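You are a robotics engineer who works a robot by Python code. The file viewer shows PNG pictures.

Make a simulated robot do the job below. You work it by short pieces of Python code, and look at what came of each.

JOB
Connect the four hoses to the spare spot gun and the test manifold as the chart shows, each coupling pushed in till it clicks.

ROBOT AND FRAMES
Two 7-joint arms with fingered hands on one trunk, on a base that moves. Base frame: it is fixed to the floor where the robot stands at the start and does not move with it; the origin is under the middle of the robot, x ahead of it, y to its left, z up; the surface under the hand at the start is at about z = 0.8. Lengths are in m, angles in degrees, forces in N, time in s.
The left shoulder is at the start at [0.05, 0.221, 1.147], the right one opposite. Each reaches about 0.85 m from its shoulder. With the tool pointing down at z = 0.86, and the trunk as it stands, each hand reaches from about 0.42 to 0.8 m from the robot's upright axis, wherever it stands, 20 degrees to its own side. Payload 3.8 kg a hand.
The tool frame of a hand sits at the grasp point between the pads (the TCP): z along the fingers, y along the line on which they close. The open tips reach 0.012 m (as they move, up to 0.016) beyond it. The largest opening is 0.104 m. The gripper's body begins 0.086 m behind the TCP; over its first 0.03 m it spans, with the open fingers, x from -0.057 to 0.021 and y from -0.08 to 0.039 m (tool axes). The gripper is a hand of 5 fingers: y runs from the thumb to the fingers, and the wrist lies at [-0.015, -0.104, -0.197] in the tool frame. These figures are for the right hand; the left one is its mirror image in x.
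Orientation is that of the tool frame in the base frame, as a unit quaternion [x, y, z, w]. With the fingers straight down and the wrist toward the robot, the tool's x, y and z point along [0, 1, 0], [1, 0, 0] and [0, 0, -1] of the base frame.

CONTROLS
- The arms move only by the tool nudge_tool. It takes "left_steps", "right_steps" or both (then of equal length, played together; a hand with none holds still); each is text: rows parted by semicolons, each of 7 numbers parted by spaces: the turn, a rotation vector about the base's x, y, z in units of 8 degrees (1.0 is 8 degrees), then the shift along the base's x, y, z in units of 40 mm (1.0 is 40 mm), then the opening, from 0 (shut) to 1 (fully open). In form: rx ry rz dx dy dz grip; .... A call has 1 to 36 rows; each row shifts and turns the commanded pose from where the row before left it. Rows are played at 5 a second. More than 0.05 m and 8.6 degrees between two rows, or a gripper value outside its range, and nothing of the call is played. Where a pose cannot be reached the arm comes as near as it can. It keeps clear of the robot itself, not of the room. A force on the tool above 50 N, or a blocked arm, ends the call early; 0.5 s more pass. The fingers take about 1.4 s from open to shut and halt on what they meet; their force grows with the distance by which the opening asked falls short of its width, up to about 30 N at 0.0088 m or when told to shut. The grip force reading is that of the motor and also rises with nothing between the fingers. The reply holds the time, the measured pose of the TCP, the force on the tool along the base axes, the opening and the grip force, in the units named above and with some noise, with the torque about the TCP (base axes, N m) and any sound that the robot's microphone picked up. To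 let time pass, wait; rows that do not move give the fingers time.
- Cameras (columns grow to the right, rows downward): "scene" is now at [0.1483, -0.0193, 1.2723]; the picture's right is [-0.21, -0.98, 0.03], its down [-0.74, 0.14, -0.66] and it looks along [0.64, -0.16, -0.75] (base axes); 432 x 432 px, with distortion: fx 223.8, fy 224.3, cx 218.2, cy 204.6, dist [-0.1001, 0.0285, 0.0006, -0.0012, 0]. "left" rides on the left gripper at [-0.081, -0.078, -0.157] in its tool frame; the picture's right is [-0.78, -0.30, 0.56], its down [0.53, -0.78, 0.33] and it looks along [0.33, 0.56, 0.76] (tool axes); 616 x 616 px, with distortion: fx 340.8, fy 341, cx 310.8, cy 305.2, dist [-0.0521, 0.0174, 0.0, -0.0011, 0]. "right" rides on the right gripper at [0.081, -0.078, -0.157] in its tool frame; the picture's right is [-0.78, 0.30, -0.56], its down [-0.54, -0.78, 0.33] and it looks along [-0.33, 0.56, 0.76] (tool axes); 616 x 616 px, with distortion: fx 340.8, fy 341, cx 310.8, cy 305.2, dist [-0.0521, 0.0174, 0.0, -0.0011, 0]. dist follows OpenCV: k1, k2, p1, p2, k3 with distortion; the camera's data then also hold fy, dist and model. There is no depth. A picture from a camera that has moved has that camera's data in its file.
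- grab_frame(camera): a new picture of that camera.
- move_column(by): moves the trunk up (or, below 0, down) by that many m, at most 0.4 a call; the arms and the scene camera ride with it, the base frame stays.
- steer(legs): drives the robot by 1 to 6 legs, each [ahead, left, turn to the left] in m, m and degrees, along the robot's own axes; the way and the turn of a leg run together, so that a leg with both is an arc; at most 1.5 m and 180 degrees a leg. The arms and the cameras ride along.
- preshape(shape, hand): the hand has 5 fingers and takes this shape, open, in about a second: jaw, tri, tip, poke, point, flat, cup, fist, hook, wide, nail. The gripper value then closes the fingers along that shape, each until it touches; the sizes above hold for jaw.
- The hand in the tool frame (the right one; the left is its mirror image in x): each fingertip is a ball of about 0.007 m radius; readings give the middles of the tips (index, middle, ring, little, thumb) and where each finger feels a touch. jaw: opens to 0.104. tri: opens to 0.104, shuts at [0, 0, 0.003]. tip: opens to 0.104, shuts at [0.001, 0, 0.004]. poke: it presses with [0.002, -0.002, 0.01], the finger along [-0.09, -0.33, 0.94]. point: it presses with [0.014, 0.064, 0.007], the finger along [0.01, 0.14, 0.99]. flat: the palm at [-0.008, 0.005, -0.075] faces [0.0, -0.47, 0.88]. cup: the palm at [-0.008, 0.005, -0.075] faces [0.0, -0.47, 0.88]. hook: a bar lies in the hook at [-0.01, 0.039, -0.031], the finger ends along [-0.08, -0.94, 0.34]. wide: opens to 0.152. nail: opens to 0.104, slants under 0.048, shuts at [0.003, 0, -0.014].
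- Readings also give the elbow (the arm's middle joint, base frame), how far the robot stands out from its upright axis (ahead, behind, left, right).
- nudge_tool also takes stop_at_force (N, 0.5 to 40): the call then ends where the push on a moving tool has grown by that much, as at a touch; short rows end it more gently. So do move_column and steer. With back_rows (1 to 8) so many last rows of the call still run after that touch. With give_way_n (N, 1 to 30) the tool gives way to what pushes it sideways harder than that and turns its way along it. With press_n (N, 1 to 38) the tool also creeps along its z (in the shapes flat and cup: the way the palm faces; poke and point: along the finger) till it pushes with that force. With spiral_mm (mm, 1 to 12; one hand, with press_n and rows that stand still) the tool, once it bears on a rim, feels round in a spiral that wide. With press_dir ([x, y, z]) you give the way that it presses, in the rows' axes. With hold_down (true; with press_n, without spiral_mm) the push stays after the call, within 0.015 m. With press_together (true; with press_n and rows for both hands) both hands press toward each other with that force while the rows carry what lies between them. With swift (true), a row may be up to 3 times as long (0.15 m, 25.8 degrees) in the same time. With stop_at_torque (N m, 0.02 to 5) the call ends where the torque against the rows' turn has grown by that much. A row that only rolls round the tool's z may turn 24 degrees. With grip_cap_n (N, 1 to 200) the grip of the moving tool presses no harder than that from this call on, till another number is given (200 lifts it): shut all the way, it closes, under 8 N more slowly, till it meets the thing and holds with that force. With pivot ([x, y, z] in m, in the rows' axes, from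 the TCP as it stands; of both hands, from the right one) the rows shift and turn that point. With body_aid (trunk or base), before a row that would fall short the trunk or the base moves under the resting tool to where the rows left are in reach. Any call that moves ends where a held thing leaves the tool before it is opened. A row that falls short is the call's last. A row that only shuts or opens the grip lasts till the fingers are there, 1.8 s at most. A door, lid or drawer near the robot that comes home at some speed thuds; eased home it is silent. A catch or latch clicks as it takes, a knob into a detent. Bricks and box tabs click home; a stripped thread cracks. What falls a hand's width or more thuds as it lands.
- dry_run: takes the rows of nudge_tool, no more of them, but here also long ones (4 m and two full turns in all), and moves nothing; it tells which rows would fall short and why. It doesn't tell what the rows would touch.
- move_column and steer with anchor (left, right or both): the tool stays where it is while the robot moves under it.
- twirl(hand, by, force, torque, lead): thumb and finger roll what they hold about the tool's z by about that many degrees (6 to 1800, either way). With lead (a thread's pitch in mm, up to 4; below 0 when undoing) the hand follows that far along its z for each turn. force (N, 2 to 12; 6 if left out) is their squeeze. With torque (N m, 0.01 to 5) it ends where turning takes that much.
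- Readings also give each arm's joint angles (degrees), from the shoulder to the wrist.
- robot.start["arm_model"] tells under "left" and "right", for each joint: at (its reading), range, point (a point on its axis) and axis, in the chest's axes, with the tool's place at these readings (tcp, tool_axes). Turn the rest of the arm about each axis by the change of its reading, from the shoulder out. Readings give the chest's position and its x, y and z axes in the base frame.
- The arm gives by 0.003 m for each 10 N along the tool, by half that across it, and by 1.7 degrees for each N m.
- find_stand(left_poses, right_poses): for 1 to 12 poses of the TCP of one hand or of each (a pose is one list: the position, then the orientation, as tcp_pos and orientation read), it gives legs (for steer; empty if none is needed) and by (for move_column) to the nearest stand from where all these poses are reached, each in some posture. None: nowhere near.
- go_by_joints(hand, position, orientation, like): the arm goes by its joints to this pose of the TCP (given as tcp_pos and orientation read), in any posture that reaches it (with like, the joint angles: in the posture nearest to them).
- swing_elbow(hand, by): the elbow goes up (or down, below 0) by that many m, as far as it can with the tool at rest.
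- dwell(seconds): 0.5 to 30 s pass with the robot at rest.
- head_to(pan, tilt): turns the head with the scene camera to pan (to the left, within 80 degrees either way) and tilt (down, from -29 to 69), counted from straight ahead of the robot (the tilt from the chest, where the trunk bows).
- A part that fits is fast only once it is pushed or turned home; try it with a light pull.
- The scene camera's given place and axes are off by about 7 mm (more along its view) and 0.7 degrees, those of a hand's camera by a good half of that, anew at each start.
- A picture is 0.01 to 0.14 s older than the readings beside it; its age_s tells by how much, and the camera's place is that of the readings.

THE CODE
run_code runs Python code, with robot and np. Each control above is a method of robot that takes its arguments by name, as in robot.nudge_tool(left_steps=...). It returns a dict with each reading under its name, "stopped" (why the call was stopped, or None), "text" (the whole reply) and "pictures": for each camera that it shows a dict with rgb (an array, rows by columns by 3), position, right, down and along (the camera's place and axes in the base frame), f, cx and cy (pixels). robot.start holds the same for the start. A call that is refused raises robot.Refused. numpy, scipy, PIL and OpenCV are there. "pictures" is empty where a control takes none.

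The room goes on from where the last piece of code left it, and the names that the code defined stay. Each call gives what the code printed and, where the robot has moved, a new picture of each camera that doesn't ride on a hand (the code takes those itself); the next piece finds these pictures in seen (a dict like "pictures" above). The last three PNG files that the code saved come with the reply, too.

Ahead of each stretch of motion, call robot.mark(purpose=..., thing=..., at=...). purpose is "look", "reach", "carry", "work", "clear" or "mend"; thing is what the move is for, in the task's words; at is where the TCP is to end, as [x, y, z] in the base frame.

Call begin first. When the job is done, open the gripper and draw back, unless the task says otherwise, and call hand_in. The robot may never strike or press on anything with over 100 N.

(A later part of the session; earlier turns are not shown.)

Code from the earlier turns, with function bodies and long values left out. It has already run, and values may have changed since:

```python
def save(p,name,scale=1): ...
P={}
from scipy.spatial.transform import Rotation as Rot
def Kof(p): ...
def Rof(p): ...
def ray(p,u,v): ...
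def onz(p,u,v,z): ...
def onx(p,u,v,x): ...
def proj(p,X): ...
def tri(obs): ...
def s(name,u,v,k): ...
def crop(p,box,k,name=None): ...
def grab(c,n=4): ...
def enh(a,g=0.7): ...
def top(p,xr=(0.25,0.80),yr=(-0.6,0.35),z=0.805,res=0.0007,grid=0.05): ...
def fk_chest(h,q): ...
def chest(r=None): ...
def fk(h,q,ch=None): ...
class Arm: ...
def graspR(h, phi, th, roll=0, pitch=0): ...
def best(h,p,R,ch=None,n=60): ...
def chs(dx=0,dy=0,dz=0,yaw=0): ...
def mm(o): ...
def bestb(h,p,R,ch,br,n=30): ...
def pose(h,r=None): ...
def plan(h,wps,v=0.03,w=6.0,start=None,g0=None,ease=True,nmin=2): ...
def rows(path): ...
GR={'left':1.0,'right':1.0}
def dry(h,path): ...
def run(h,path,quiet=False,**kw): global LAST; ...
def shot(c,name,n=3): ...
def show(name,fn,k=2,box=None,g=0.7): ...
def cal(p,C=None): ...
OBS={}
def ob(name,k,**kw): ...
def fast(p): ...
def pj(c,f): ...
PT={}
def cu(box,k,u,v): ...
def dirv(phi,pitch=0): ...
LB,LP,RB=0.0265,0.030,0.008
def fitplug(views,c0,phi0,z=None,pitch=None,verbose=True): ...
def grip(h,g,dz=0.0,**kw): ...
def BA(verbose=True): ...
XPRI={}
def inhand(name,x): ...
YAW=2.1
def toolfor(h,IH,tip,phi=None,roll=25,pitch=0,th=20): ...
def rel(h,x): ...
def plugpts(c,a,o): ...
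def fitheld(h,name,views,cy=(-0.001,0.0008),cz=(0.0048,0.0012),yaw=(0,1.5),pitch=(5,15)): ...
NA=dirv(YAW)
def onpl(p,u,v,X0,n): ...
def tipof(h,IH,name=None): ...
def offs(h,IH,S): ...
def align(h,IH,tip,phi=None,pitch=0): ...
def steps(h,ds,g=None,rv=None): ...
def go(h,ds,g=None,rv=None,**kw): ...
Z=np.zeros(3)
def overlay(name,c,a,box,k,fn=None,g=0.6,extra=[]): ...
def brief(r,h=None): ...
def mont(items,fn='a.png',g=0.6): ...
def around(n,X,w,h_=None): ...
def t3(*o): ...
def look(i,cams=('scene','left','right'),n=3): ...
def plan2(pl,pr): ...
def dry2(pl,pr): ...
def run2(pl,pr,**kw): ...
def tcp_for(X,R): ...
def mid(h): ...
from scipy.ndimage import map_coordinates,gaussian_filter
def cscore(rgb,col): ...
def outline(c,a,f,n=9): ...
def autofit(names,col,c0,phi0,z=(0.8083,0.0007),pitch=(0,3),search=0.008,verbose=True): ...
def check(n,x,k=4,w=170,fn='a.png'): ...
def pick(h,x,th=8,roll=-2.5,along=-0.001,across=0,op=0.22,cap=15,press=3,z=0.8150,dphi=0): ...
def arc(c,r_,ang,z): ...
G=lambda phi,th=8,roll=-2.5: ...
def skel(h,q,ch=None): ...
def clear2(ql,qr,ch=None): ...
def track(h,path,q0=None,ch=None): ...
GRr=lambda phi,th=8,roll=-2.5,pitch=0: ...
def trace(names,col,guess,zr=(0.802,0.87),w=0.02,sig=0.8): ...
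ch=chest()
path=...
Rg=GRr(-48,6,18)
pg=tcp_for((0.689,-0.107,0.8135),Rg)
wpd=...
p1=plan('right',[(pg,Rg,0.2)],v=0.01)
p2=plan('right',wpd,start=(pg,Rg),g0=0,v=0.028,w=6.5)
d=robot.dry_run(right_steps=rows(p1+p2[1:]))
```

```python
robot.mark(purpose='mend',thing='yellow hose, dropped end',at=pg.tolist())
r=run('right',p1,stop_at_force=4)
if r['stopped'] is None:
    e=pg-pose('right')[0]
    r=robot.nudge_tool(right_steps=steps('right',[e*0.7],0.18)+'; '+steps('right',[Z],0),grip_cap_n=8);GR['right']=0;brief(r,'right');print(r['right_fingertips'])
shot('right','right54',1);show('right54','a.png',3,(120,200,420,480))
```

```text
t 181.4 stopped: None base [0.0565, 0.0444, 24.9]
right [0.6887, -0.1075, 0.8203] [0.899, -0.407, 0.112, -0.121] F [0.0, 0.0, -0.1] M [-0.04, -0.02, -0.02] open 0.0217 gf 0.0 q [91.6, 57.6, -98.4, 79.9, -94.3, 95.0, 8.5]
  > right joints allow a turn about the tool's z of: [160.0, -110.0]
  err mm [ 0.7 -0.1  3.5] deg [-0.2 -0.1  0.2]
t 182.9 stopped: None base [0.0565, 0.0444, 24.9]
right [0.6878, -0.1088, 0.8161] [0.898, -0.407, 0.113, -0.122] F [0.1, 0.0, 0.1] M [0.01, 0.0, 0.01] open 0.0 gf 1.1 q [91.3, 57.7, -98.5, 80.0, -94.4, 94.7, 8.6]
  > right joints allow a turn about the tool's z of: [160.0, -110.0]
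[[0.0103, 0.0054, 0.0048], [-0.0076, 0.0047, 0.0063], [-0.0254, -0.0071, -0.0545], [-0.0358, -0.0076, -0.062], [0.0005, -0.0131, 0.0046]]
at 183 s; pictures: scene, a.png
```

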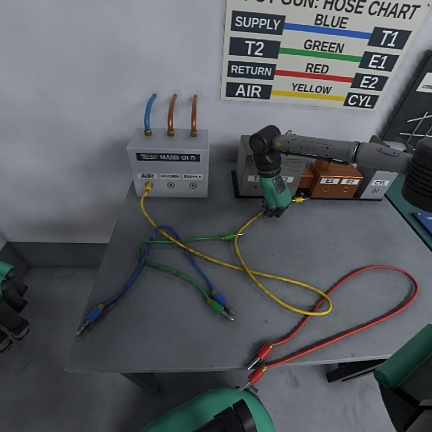

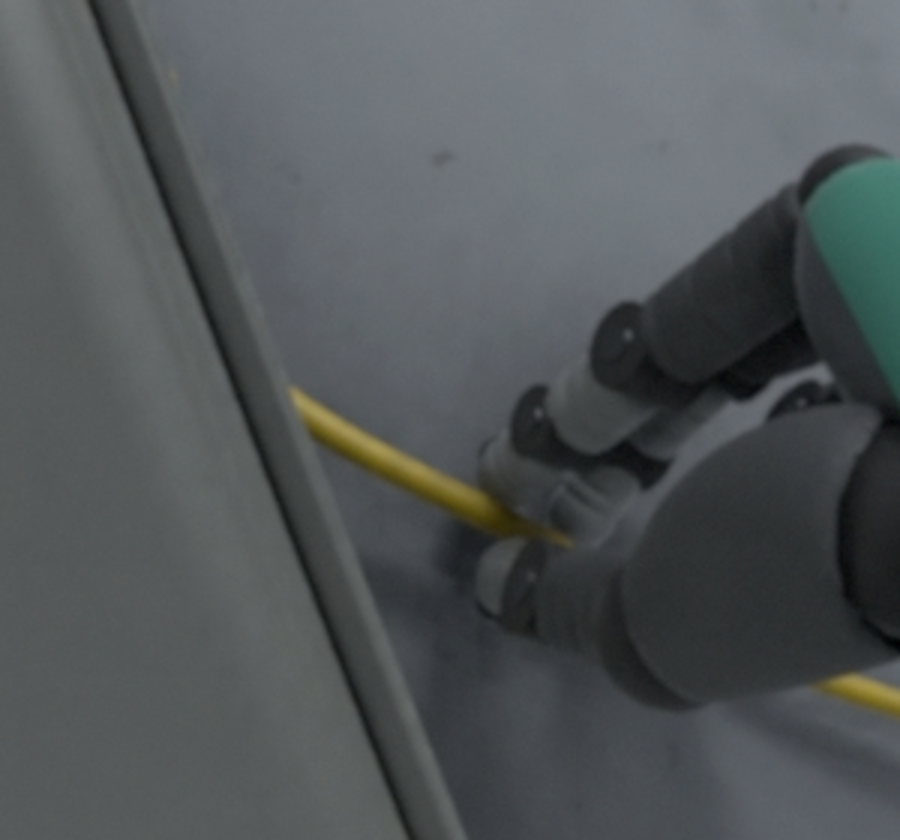

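```python
r=go('right',[Z,Z],0,grip_cap_n=9);print(r['right_fingertips'])
shot('right','right55',1);mont([('right54',(240,310,360,420),5),('right55',(240,310,360,420),5)],'a.png',g=0.5)
```

```text
t 184.3 stopped: None base [0.0565, 0.0444, 24.9]
right [0.6879, -0.1088, 0.8159] [0.898, -0.407, 0.113, -0.122] F [0.0, -0.8, 0.0] M [0.03, -0.02, -0.02] open 0.0 gf 8.9 q [91.3, 57.7, -98.5, 80.0, -94.4, 94.7, 8.6]
  > left_mean force: [0.25, -0.01, 0.31]
  > right_mean force: [0.19, -0.24, -0.27]
  > right joints allow a turn about the tool's z of: [160.0, -110.0]
[[0.0094, 0.006, 0.0047], [-0.0078, 0.0062, 0.006], [-0.0259, -0.0055, -0.0645], [-0.0363, -0.0053, -0.0698], [0.0011, -0.0103, 0.004]]
at 184 s; pictures: scene, a.png
```

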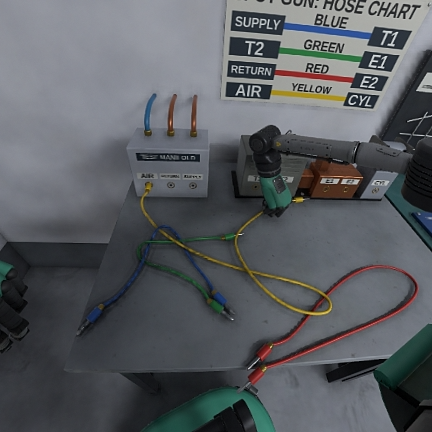

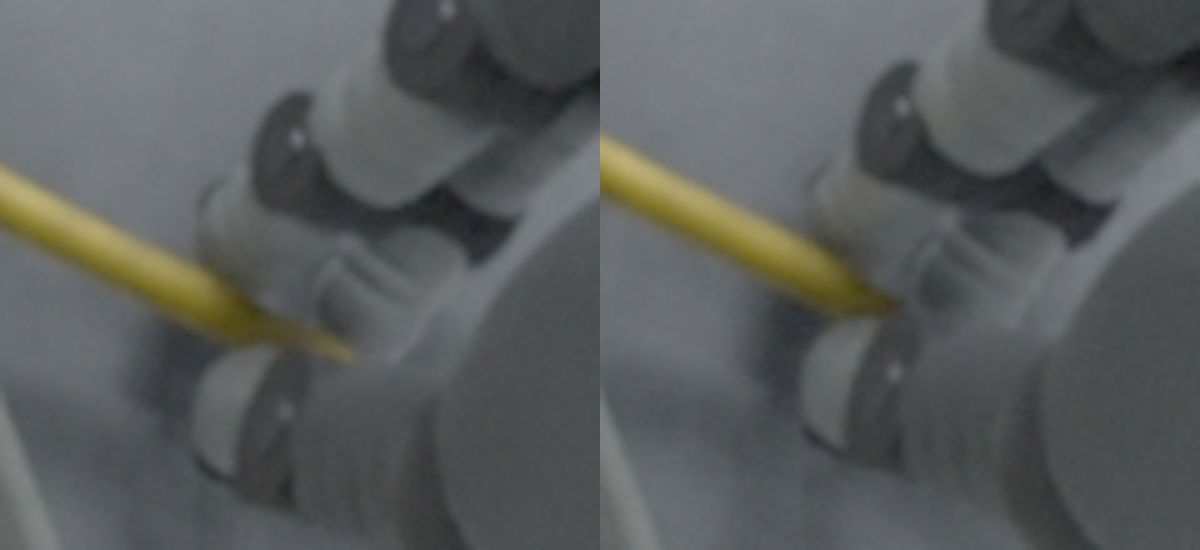

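```python
robot.mark(purpose='mend',thing='yellow hose, dropped end',at=[0.668,-0.125,0.835])
r=run('right',plan('right',wpd[:1],v=0.012),grip_cap_n=9);print(r['right_fingertips'])
look(56,('right',),1);show('right56','a.png',1.6)
```

```text
t 185.6 stopped: None base [0.0565, 0.0444, 24.9]
right [0.6682, -0.125, 0.834] [0.892, -0.407, 0.122, -0.155] F [0.2, 0.0, -0.3] M [0.0, 0.0, 0.03] open 0.0 gf 9.2 q [92.4, 66.6, -97.2, 91.0, -95.1, 93.1, 10.7]
  > right joints allow a turn about the tool's z of: [340.0, -100.0]
  err mm [ 0.2  0.  -1. ] deg [0.3 0.2 0.2]
[[0.0094, 0.006, 0.0047], [-0.0078, 0.0062, 0.006], [-0.025, -0.0034, -0.0656], [-0.0369, -0.0057, -0.0698], [0.0011, -0.0103, 0.004]]
at 186 s; pictures: scene, a.png
```

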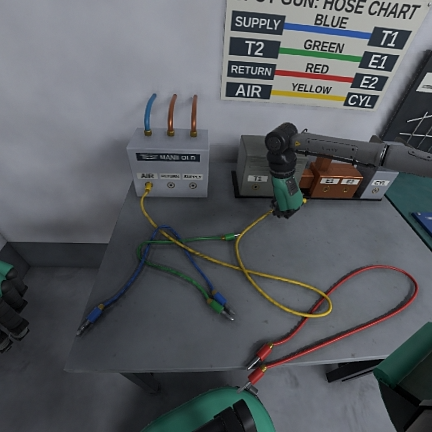

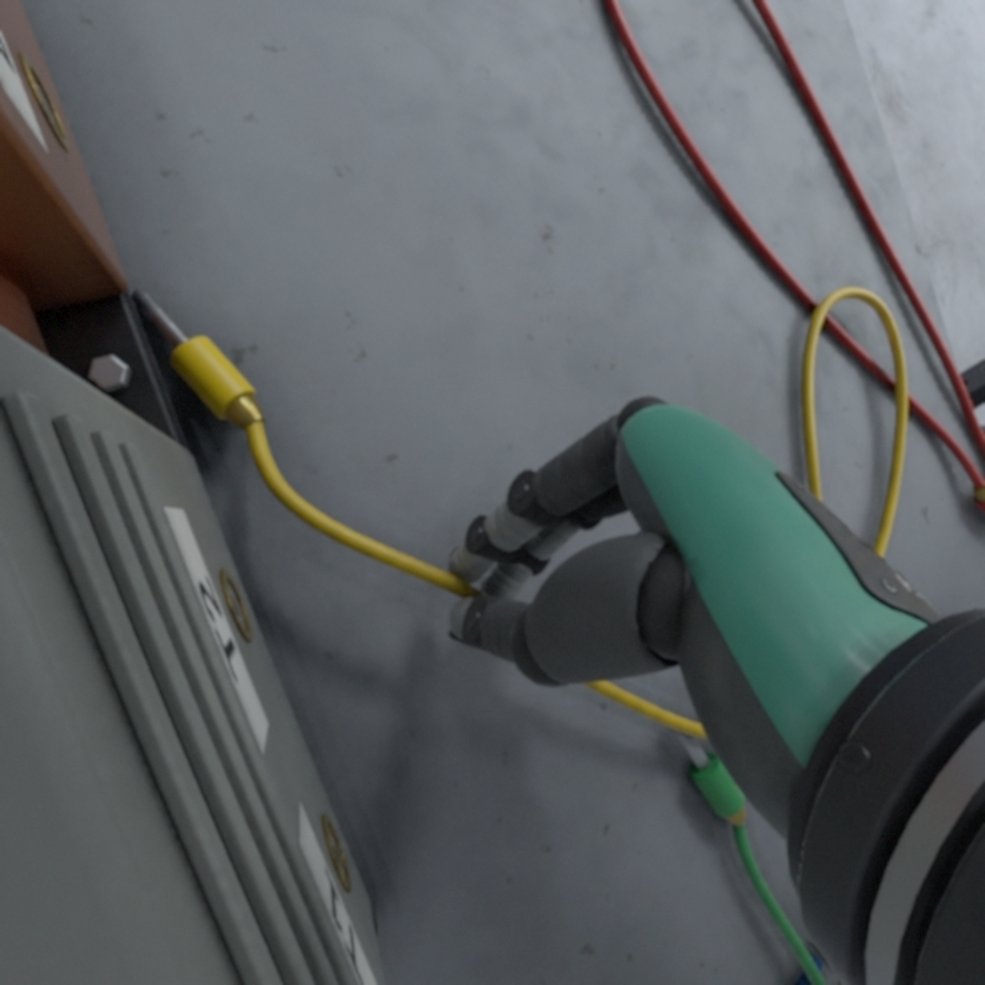

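```python
robot.mark(purpose='mend',thing='yellow hose, dropped end',at=[0.565,-0.462,0.822])
wpd2=[((0.648,-0.15,0.846),GRr(-48,6,25),0),((0.645,-0.23,0.85),GRr(-45,6,28),0)]+wpd[2:]
r=run('right',plan('right',wpd2,v=0.026,w=6.5),grip_cap_n=9);print(r['right_fingertips'])
look(57,('right','scene'),1);show('right57','a.png',1.6);show('scene57','b.png',2.2)
```

```text
t 190.2 stopped: None base [0.0565, 0.0444, 24.9]
right [0.5639, -0.4623, 0.8223] [0.984, 0.113, 0.037, -0.135] F [0.1, -0.7, 0.4] M [0.01, 0.01, -0.06] open 0.0 gf 8.9 q [86.6, 117.8, -101.6, 100.6, -112.9, 61.9, -83.7]
  > right joints allow a turn about the tool's z of: [120.0, -50.0]
  err mm [-1.1 -0.3  0.3] deg [-0.1 -0.1 -0.1]
[[0.0091, 0.007, 0.0058], [-0.0082, 0.0056, 0.0061], [-0.025, -0.0034, -0.0656], [-0.0369, -0.0057, -0.0698], [0.0011, -0.0103, 0.004]]
at 190 s; pictures: scene, a.png, b.png
```

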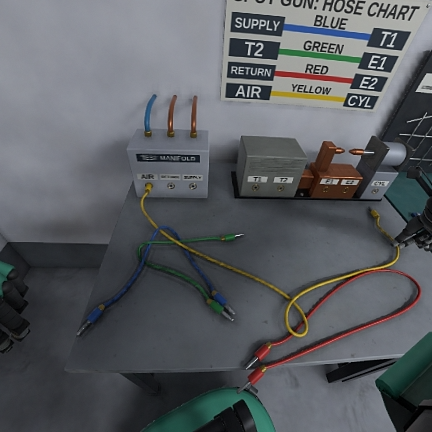

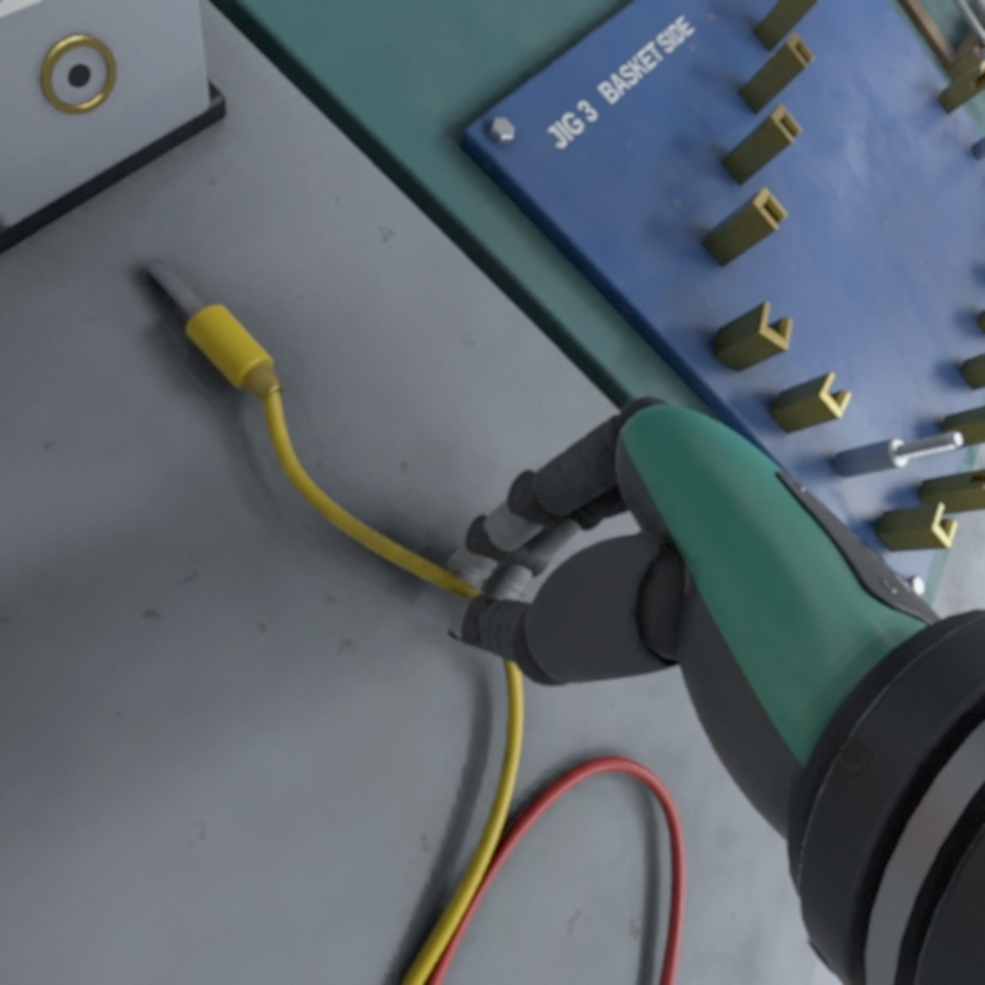

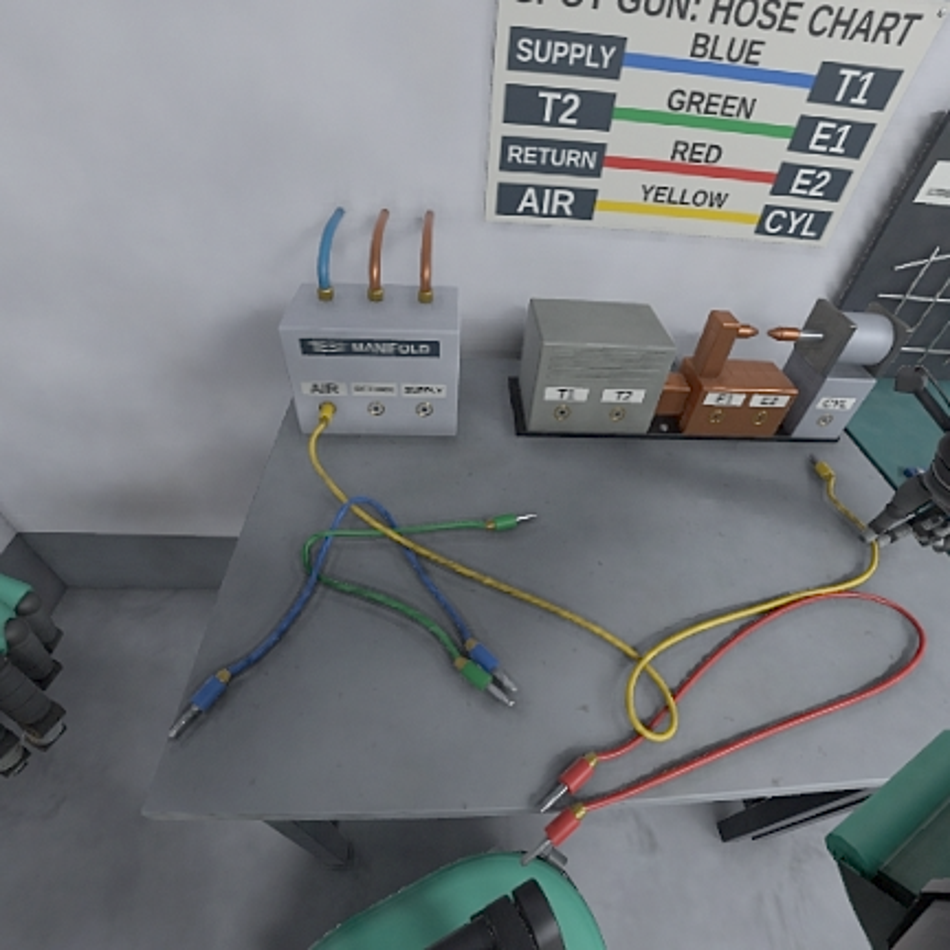

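```python
def holefit(name,X0,w=10):
    p=cal(P[name]);u,v=proj(p,X0)[0];g=gaussian_filter(p['rgb'].astype(float).mean(-1),1.2)
    u0,v0=int(u),int(v);sub=g[v0-w:v0+w+1,u0-w:u0+w+1];j,i=np.unravel_index(sub.argmin(),sub.shape);u0+=i-w;v0+=j-w
    g=p['rgb'].astype(float).mean(-1);rr=int(round(0.0065*p['f']/np.linalg.norm(X0-p['position'])*1.15));yy,xx=np.mgrid[-rr:rr+1,-rr:rr+1]
    for it in range(3):
        sub=g[v0-rr:v0+rr+1,u0-rr:u0+rr+1];m=(xx**2+yy**2<=rr**2);bg=np.percentile(sub[m],75);W=np.clip(bg-sub-0.25*(bg-sub.min()),0,None)*m
        uu=u0+(W*xx).sum()/W.sum();vv=v0+(W*yy).sum()/W.sum();u0,v0=int(round(uu)),int(round(vv))
    print(name,'pred',round(u,1),round(v,1),'found',round(uu,1),round(vv,1));return uu,vv
uv=holefit('right57',PT['CYL'],14);OBS[('right57','CYL')]=(*uv,0.5)
# CYL lies on the same face line and height as the other gun sockets
gl=np.array([PT[k] for k in ('T1','T2','E1','E2')]);co=np.polyfit(gl[:,1],gl[:,0],1);print(co,np.polyval(co,-0.485),gl[:,2].mean())
p=cal(P['right57']); print(onz(p,*uv,0.8485))
print(tri([(cal(P[n]),*OBS[(n,g)][:2]) for n,g in OBS if g=='CYL']))
xy2=autofit(['right57','scene57'],'yellow',(0.675,-0.47,0.812),-8,z=(0.812,0.004),pitch=(-10,10),search=0.016)
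check('right57',xy2,k=6,w=140,fn='a.png');IH=inhand('right57',xy2)
overlay('right57',xy2[:3],dirv(*xy2[3:]),(0,0,120,110),6,'b.png',extra=[])
```

```text
right57 pred 48.3 44.1 found 49.1 46.9
[-0.0353  0.7415] 0.7586369115575226 0.8485550176849777
[ 0.7578 -0.483   0.8485]
(array([ 0.7611, -0.4846,  0.8459]), array([0.0011, 0.0005, 0.0007, 0.0019, 0.0008, 0.0008]))
auto [ 0.6884 -0.4666  0.808 ] phi -7.4 pitch -15.5 score 41.2
in hand centre [118.6  36.6  17.9] axis [0.8748 0.4072 0.2625] tip [156.4  54.2  29.2]
at 190 s; pictures: a.png, b.png
```

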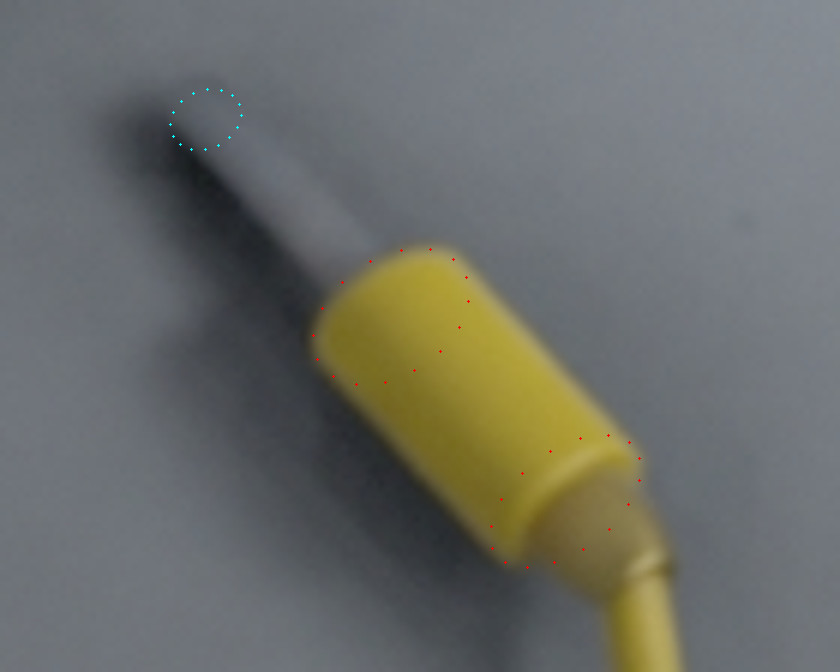

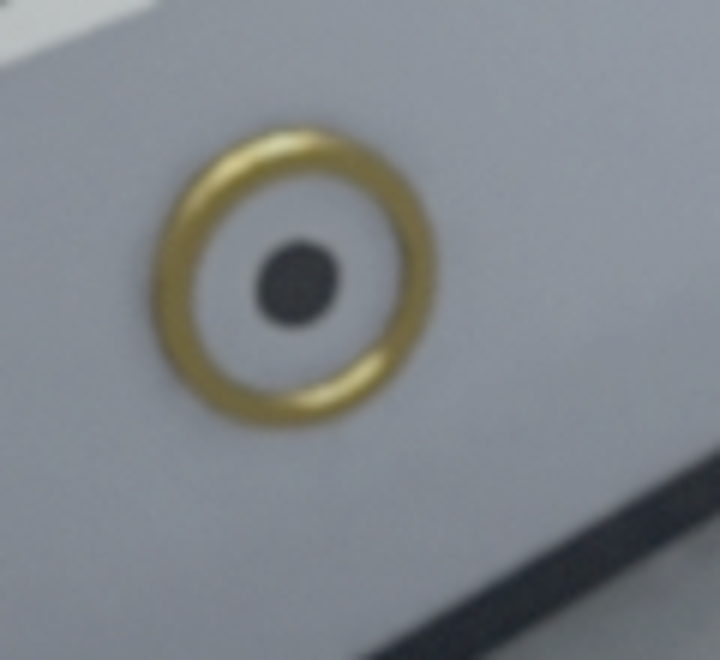

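```python
PT['CYL']=np.array([0.7586,-0.4834,0.8480]);XPRI['CYL']=(PT['CYL'].copy(),[0.001,0.001,0.001])
xy2=autofit(['right57'],'yellow',(0.684,-0.465,0.815),-8,z=(0.8146,0.0008),pitch=(-14,3),search=0.006);IH=inhand('right57',xy2)
tp,tR=pose('right');dr=Rot.from_rotvec(tR.T@np.cross([0,0,1],dirv(xy2[3]))*np.radians(4)).as_matrix()
IHg=(dr@IH[0],dr@IH[1])
tip=PT['CYL']-NA*0.03
p,R=toolfor('right',IHg,tip,phi=-20+YAW+20,roll=12,th=20)
# turn by yaw first, then pitch, so that the hose is not twisted
def aim(h,IH,tip,phi=None,pitch=0,R=None):
    phi=YAW if phi is None else phi
    R=pose(h)[1] if R is None else R;a=R@IH[1]
    R=Rot.from_euler('z',phi-np.degrees(np.arctan2(a[1],a[0])),degrees=True).as_matrix()@R;a=R@IH[1]
    R=Rot.from_rotvec(np.cross([0,0,1],dirv(phi))*(np.arcsin(a[2])-np.radians(pitch))).as_matrix()@R
    return np.array(tip)-R@(IH[0]+IH[1]*(LB/2+LP)),R
p,R=aim('right',IHg,tip);print(p.round(4),R.round(2))
path=plan('right',[(p,R,0)],v=0.008,w=3.5)
d=robot.dry_run(right_steps=rows(path));print(len(path),d['text'][:300])
if 'every row is in reach' in d['text'] and p[2]>0.816:
    robot.mark(purpose='carry',thing='yellow hose coupling to CYL',at=p.tolist())
    r=run('right',path)
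    look(58,('right','scene'),2);show('right58','a.png',1.6);mont([('scene58',(340,160,432,260),8)],'b.png')
```

```text
auto [ 0.6859 -0.4648  0.8143] phi -8.4 pitch -18.2 score 20.4
in hand centre [117.2  32.7  12.1] axis [0.8514 0.429  0.3017] tip [154.   51.3  25.2]
[ 0.5686 -0.5057  0.8177] [[ 0.81  0.47  0.35]
 [ 0.38 -0.88  0.29]
 [ 0.45 -0.1  -0.89]]
10 every row is in reach
right fingertips at the last pose, as now bent (base frame): [[0.581, -0.507, 0.817], [0.567, -0.512, 0.809], [0.524, -0.531, 0.866], [0.512, -0.535, 0.864], [0.566, -0.495, 0.816]]
t 192.3 stopped: None base [0.0565, 0.0444, 24.9]
right [0.5703, -0.5061, 0.8185] [0.946, 0.225, 0.211, -0.102] F [-0.1, -0.5, 0.9] M [0.0, 0.05, -0.06] open 0.0 gf 8.9 q [91.0, 129.0, -112.2, 100.5, -122.7, 28.3, -88.2]
  > right joints allow a turn about the tool's z of: [140.0, -120.0]
  err mm [ 1.7 -0.4  0.8] deg [-0.1  0.1 -0.1]
at 193 s; pictures: scene, a.png, b.png
```

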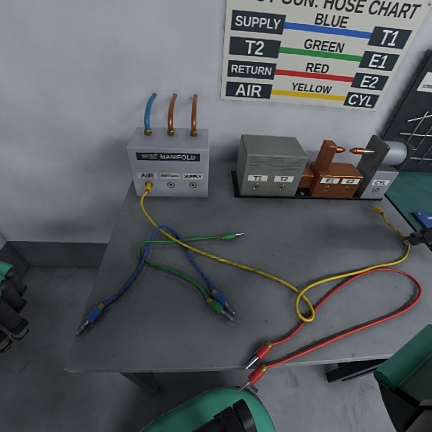

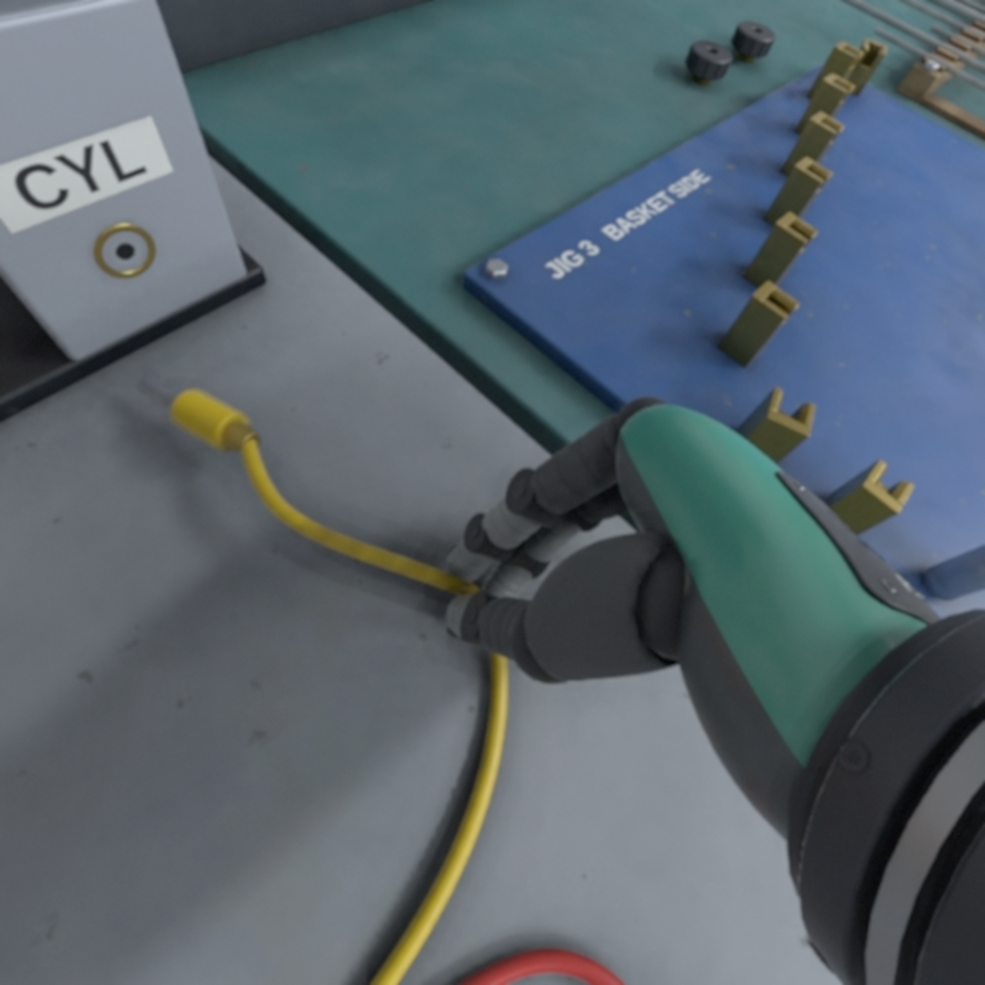

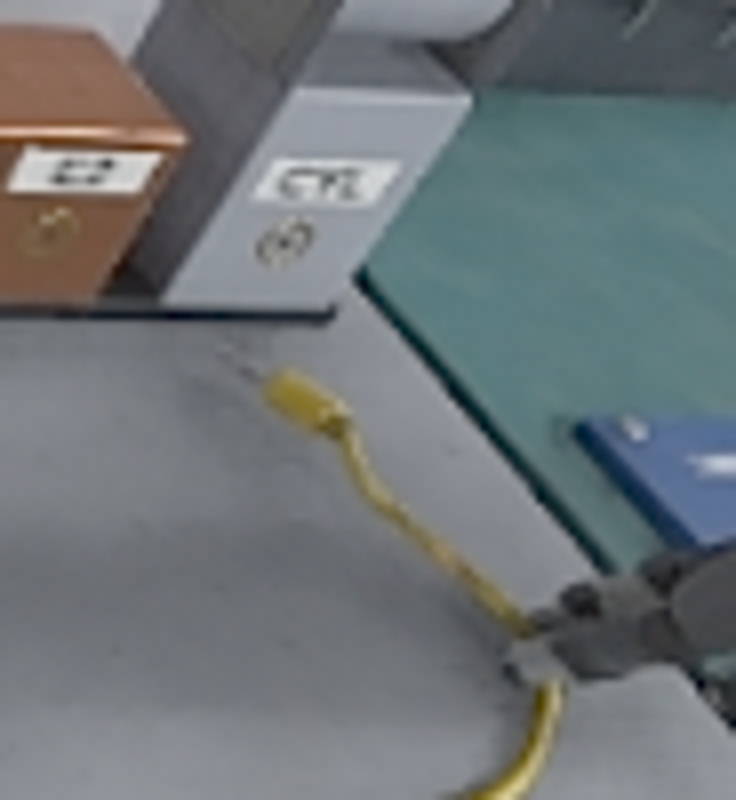

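```python
uv=holefit('right58',PT['CYL'],10);OBS[('right58','CYL')]=(*uv,0.5)
best=None
for z0 in (0.812,0.82,0.828):
    p=cal(P['right58']);c=onz(p,205/1.6,417/1.6,z0)
    x_=autofit(['right58','scene58'],'yellow',c,2,z=(z0,0.006),pitch=(-20,15),search=0.004)
x_=autofit(['right58','scene58'],'yellow',onz(p,205/1.6,417/1.6,0.82),2,z=(0.82,0.006),pitch=(-20,15),search=0.004)
check('right58',x_,k=7,w=120,fn='a.png');check('scene58',x_,k=18,w=44,fn='b.png');IH=inhand('right58',x_)
```

```text
right58 pred 78.8 152.9 found 77.9 156.8
auto [ 0.6884 -0.4687  0.821 ] phi 12.0 pitch -16.8 score 37.0
auto [ 0.6884 -0.4687  0.8211] phi 11.9 pitch -17.1 score 37.3
auto [ 0.6883 -0.4686  0.8212] phi 11.9 pitch -17.3 score 36.6
auto [ 0.6884 -0.4687  0.8211] phi 11.9 pitch -17.1 score 37.3
in hand centre [111.1  22.2  50.2] axis [0.702  0.2942 0.6486] tip [141.4  34.9  78.2]
at 193 s; pictures: a.png, b.png
```

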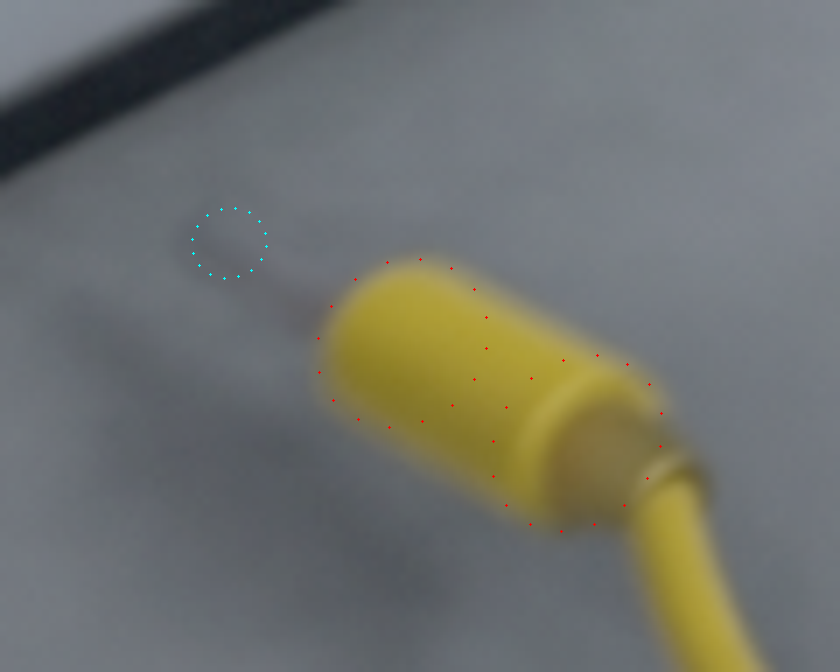

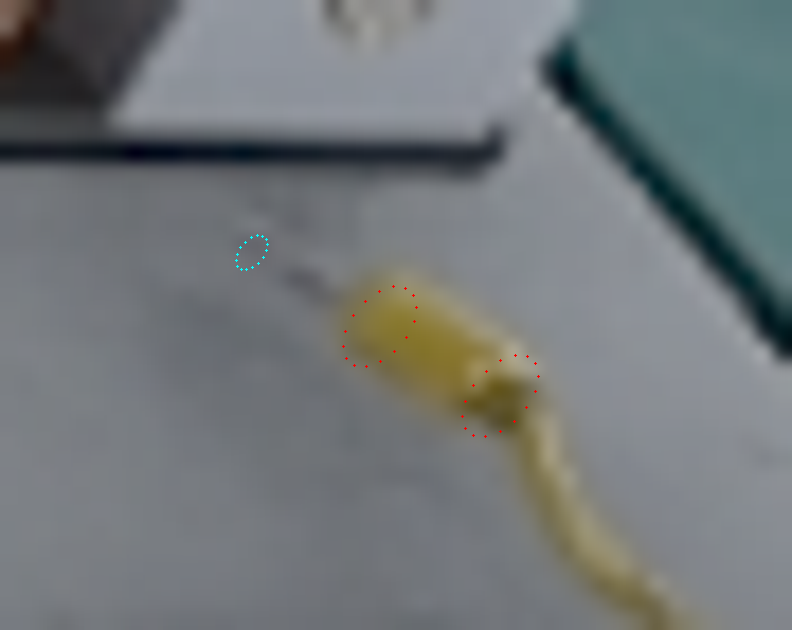

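```python
top(cal(P['scene58']),(0.25,0.80),(-0.65,0.1),0.806,0.0008).save('a.png')
top(cal(P['right58']),(0.42,0.80),(-0.70,-0.35),0.803,0.0005).save('b.png')
ch=chest()
for p,phi in [((0.69,-0.46,0.815),-20),((0.69,-0.46,0.815),-40),((0.69,-0.46,0.815),-55),((0.69,-0.46,0.815),-70),((0.61,-0.40,0.815),-20)]:
    print(p,phi,[(ro,track('right',plan('right',[(p,GRr(phi,6,ro),0)]))[-1][0].round().tolist(),bestb('right',p,GRr(phi,6,ro),ch,1,40)[0]) for ro in (-2,)])
```

```text
(0.69, -0.46, 0.815) -20 [(-2, [95.0, 79.0, -112.0, 64.0, -116.0, 84.0, -51.0], 30)]
(0.69, -0.46, 0.815) -40 [(-2, [92.0, 68.0, -114.0, 45.0, -103.0, 91.0, -43.0], 24)]
(0.69, -0.46, 0.815) -55 [(-2, [83.0, 51.0, -112.0, 11.0, -91.0, 95.0, -48.0], -1)]
(0.69, -0.46, 0.815) -70 [(-2, [93.0, 54.0, -145.0, 21.0, -58.0, 95.0, -34.0], -1)]
(0.61, -0.4, 0.815) -20 [(-2, [98.0, 93.0, -113.0, 95.0, -121.0, 94.0, -36.0], 30)]
at 193 s; pictures: a.png, b.png
```

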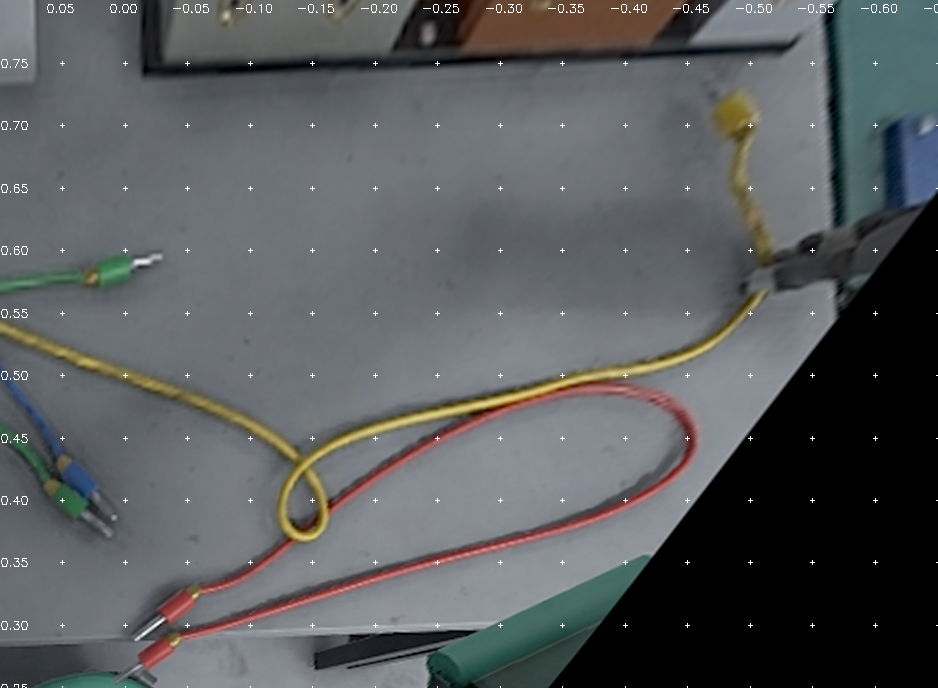

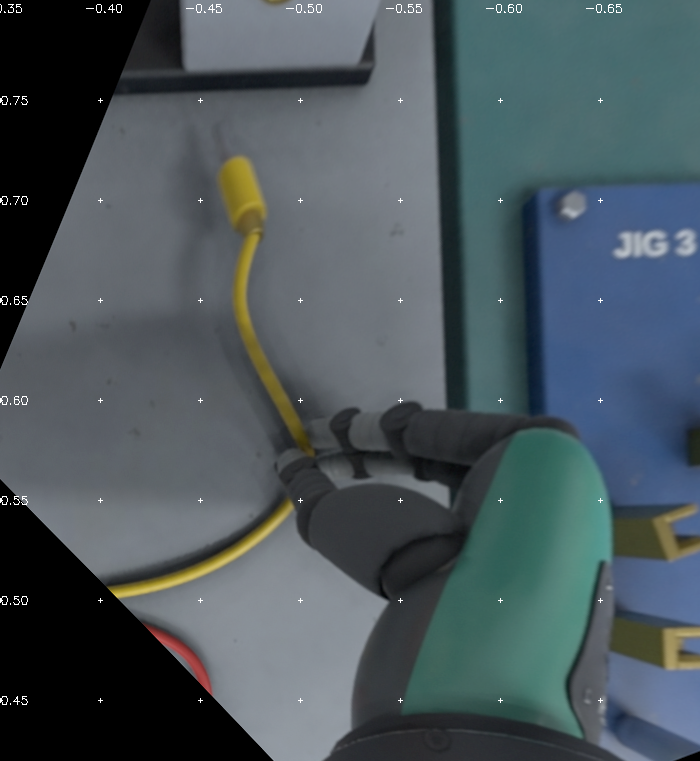

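```python
R=GRr(14,6,6);p=tcp_for((0.555,-0.482,0.8095),R)
path=plan('right',[(p,R,0)],v=0.008,w=4)
d=robot.dry_run(right_steps=rows(path));print(len(path),d['text'][:300])
if 'every row is in reach' in d['text']:
    robot.mark(purpose='mend',thing='yellow hose, shorten the hold',at=p.tolist())
    r=run('right',path)
    look(59,('right','scene'),2);show('right59','a.png',1.6)
    top(cal(P['right59']),(0.45,0.78),(-0.62,-0.38),0.808,0.0004,0.02).save('b.png')
```

```text
9 every row is in reach
right fingertips at the last pose, as now bent (base frame): [[0.565, -0.486, 0.808], [0.547, -0.488, 0.805], [0.523, -0.493, 0.876], [0.511, -0.494, 0.878], [0.553, -0.47, 0.81]]
t 194.7 stopped: None base [0.0565, 0.0444, 24.9]
right [0.5533, -0.482, 0.8156] [0.99, 0.121, 0.049, -0.059] F [0.9, -1.6, 4.1] M [-0.05, 0.06, -0.02] open 0.0 gf 9.3 q [87.1, 119.8, -105.0, 104.8, -126.2, 61.1, -76.0]
  > right_touch: [-, [-0.012, 0.0045, 0.0131], -, -, -]
  > right joints allow a turn about the tool's z of: [140.0, -50.0]
  err mm [-1.4  0.4  2.6] deg [ 0.1 -0.4  0.2]
at 195 s; pictures: scene, a.png, b.png
```

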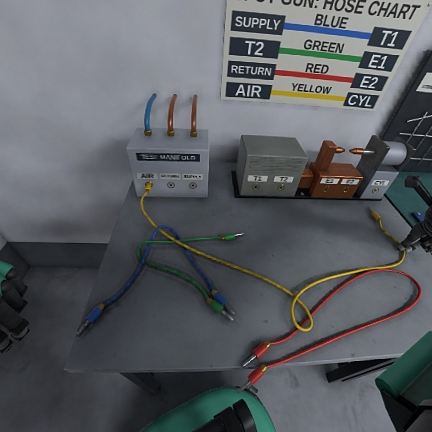

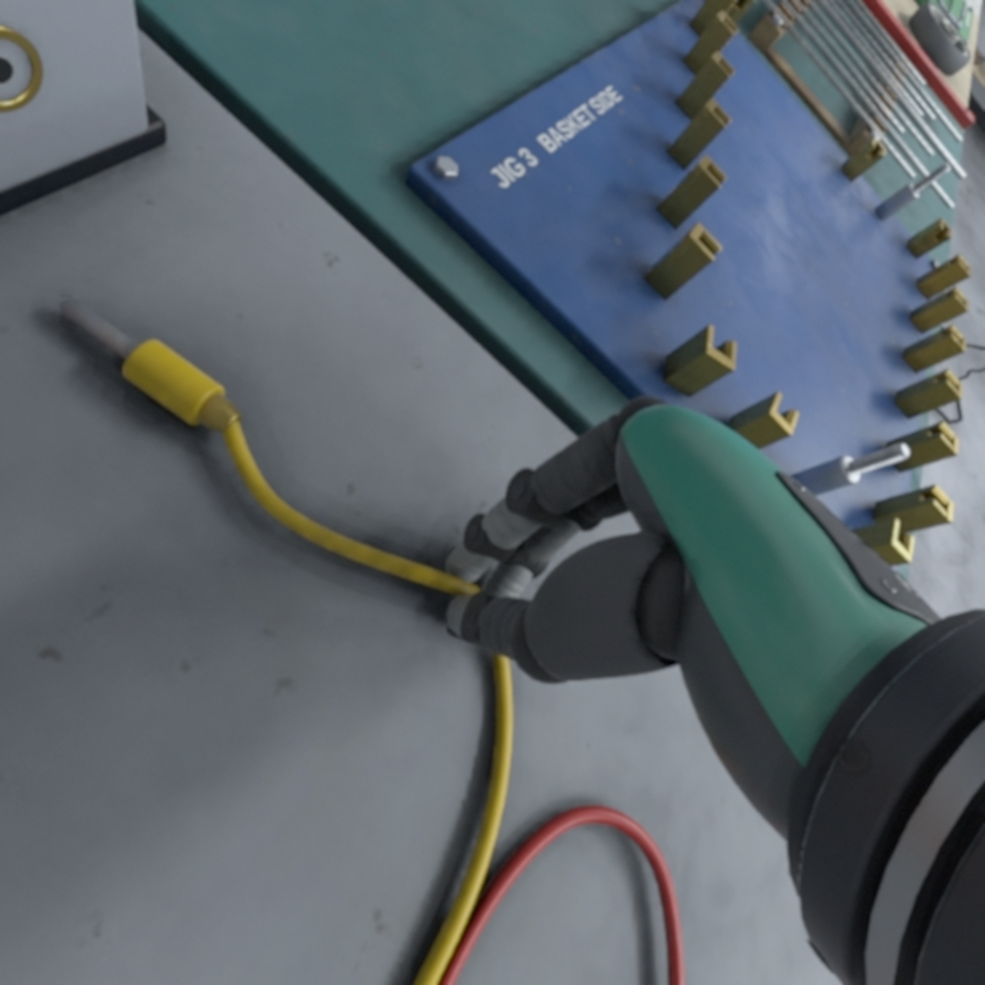

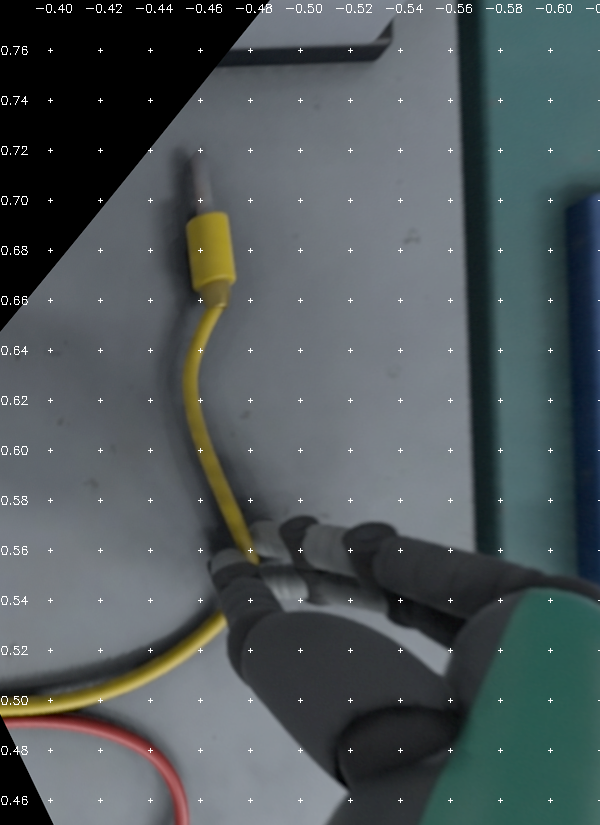

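```python
robot.mark(purpose='mend',thing='yellow hose, shorten the hold',at=[0.60,-0.468,0.8165])
r=go('right',[[0,0,0.0035]],0.11)
R=GRr(14,4,3)
r=run('right',plan('right',[((0.603,-0.468,0.8158),R,0.11)],v=0.01))
look(60,('right',),2);show('right60','a.png',1.6)
top(cal(P['right60']),(0.45,0.78),(-0.62,-0.38),0.808,0.0004,0.02).save('b.png')
```

```text
t 195.4 stopped: None base [0.0565, 0.0445, 24.9]
right [0.5533, -0.4824, 0.8161] [0.99, 0.121, 0.049, -0.061] F [-0.1, 0.5, -0.6] M [-0.02, 0.01, 0.03] open 0.0061 gf 0.1 q [87.0, 120.0, -104.8, 104.8, -125.9, 60.9, -76.3]
  > right joints allow a turn about the tool's z of: [140.0, -50.0]
t 197.5 stopped: None base [0.0565, 0.0444, 24.9]
right [0.6035, -0.4669, 0.8157] [0.992, 0.12, 0.028, -0.029] F [-0.5, 0.1, -0.6] M [0.01, -0.01, 0.01] open 0.0091 gf 0.4 q [87.8, 109.0, -103.7, 98.0, -127.1, 67.3, -73.9]
  > right joints allow a turn about the tool's z of: [110.0, -50.0]
  err mm [ 0.5  1.1 -0.1] deg [-0.2  0.4 -0.1]
at 197 s; pictures: scene, a.png, b.png
```

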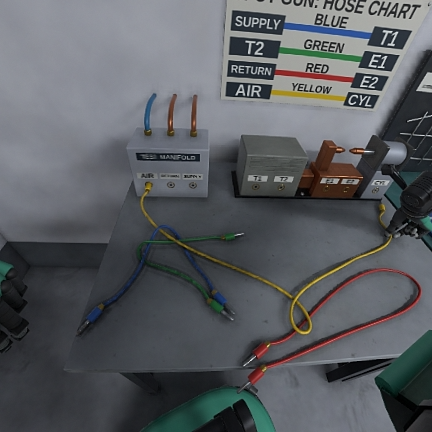

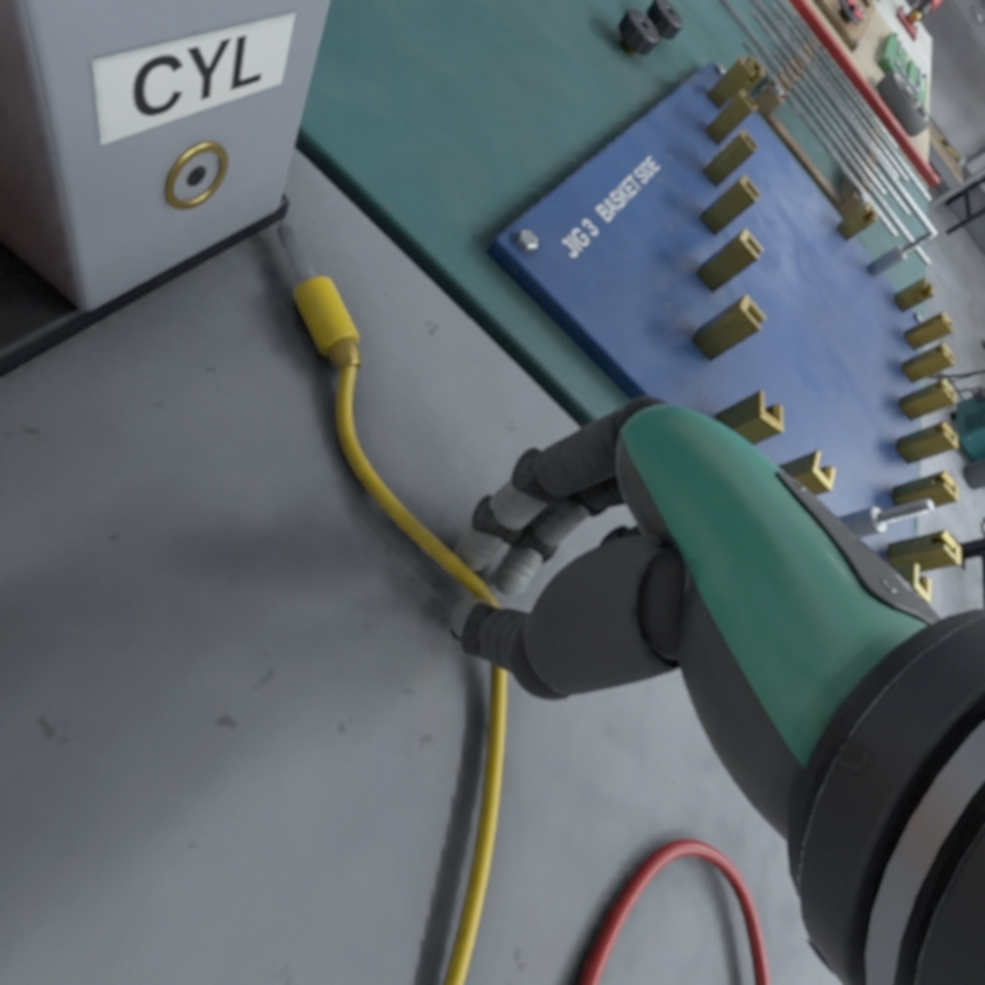

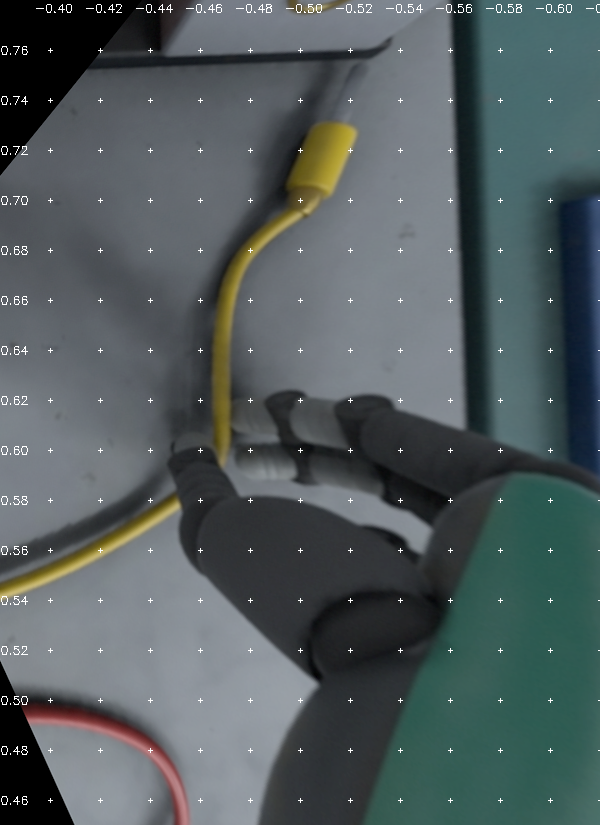

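```python
robot.mark(purpose='mend',thing='yellow hose, lay the coupling free',at=[0.575,-0.42,0.8165])
r=run('right',plan('right',[((0.592,-0.452,0.817),GRr(10,4,3),0.07),((0.578,-0.418,0.8165),GRr(2,4,3),0.07)],v=0.011))
r=go('right',[Z],0.3)
r=run('right',plan('right',[((0.58,-0.419,0.845),GRr(0,5,3),0.3),((0.61,-0.425,0.885),GRr(-8,6,3),0.3)],v=0.018))
look(61,('right','scene'),2);show('right61','a.png',1.6)
top(cal(P['right61']),(0.45,0.78),(-0.62,-0.34),0.808,0.0004,0.02).save('b.png')
```

```text
t 199.4 stopped: None base [0.0565, 0.0444, 24.9]
right [0.5767, -0.419, 0.8186] [0.999, 0.015, 0.038, -0.026] F [0.1, 0.1, -0.3] M [0.0, -0.03, -0.02] open 0.0055 gf 0.0 q [86.6, 108.5, -102.2, 107.5, -126.8, 79.5, -56.1]
  > right joints allow a turn about the tool's z of: [350.0, -80.0]
  err mm [-1.3 -1.   2.1] deg [-0.1 -0.4 -0.2]
t 200.3 stopped: None base [0.0565, 0.0444, 24.9]
right [0.5776, -0.4196, 0.8192] [0.999, 0.016, 0.038, -0.028] F [0.6, -1.1, 1.0] M [0.02, 0.0, -0.01] open 0.0299 gf 0.0 q [86.6, 108.5, -102.2, 107.3, -126.8, 79.3, -56.2]
  > left_mean force: [0.11, 0.45, -0.13]
  > right_mean force: [0.22, -0.22, -0.26]
  > right joints allow a turn about the tool's z of: [350.0, -80.0]
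t 201.9 stopped: None base [0.0565, 0.0444, 24.9]
right [0.6108, -0.4238, 0.883] [0.996, -0.071, 0.051, -0.023] F [0.3, 0.0, -0.7] M [0.03, 0.0, -0.02] open 0.03 gf 0.0 q [91.7, 104.3, -94.5, 101.2, -122.2, 92.8, -55.8]
  > right joints allow a turn about the tool's z of: [310.0, -90.0]
  err mm [ 0.8  1.2 -2. ] deg [0.1 0.3 0. ]
at 202 s; pictures: scene, a.png, b.png
```

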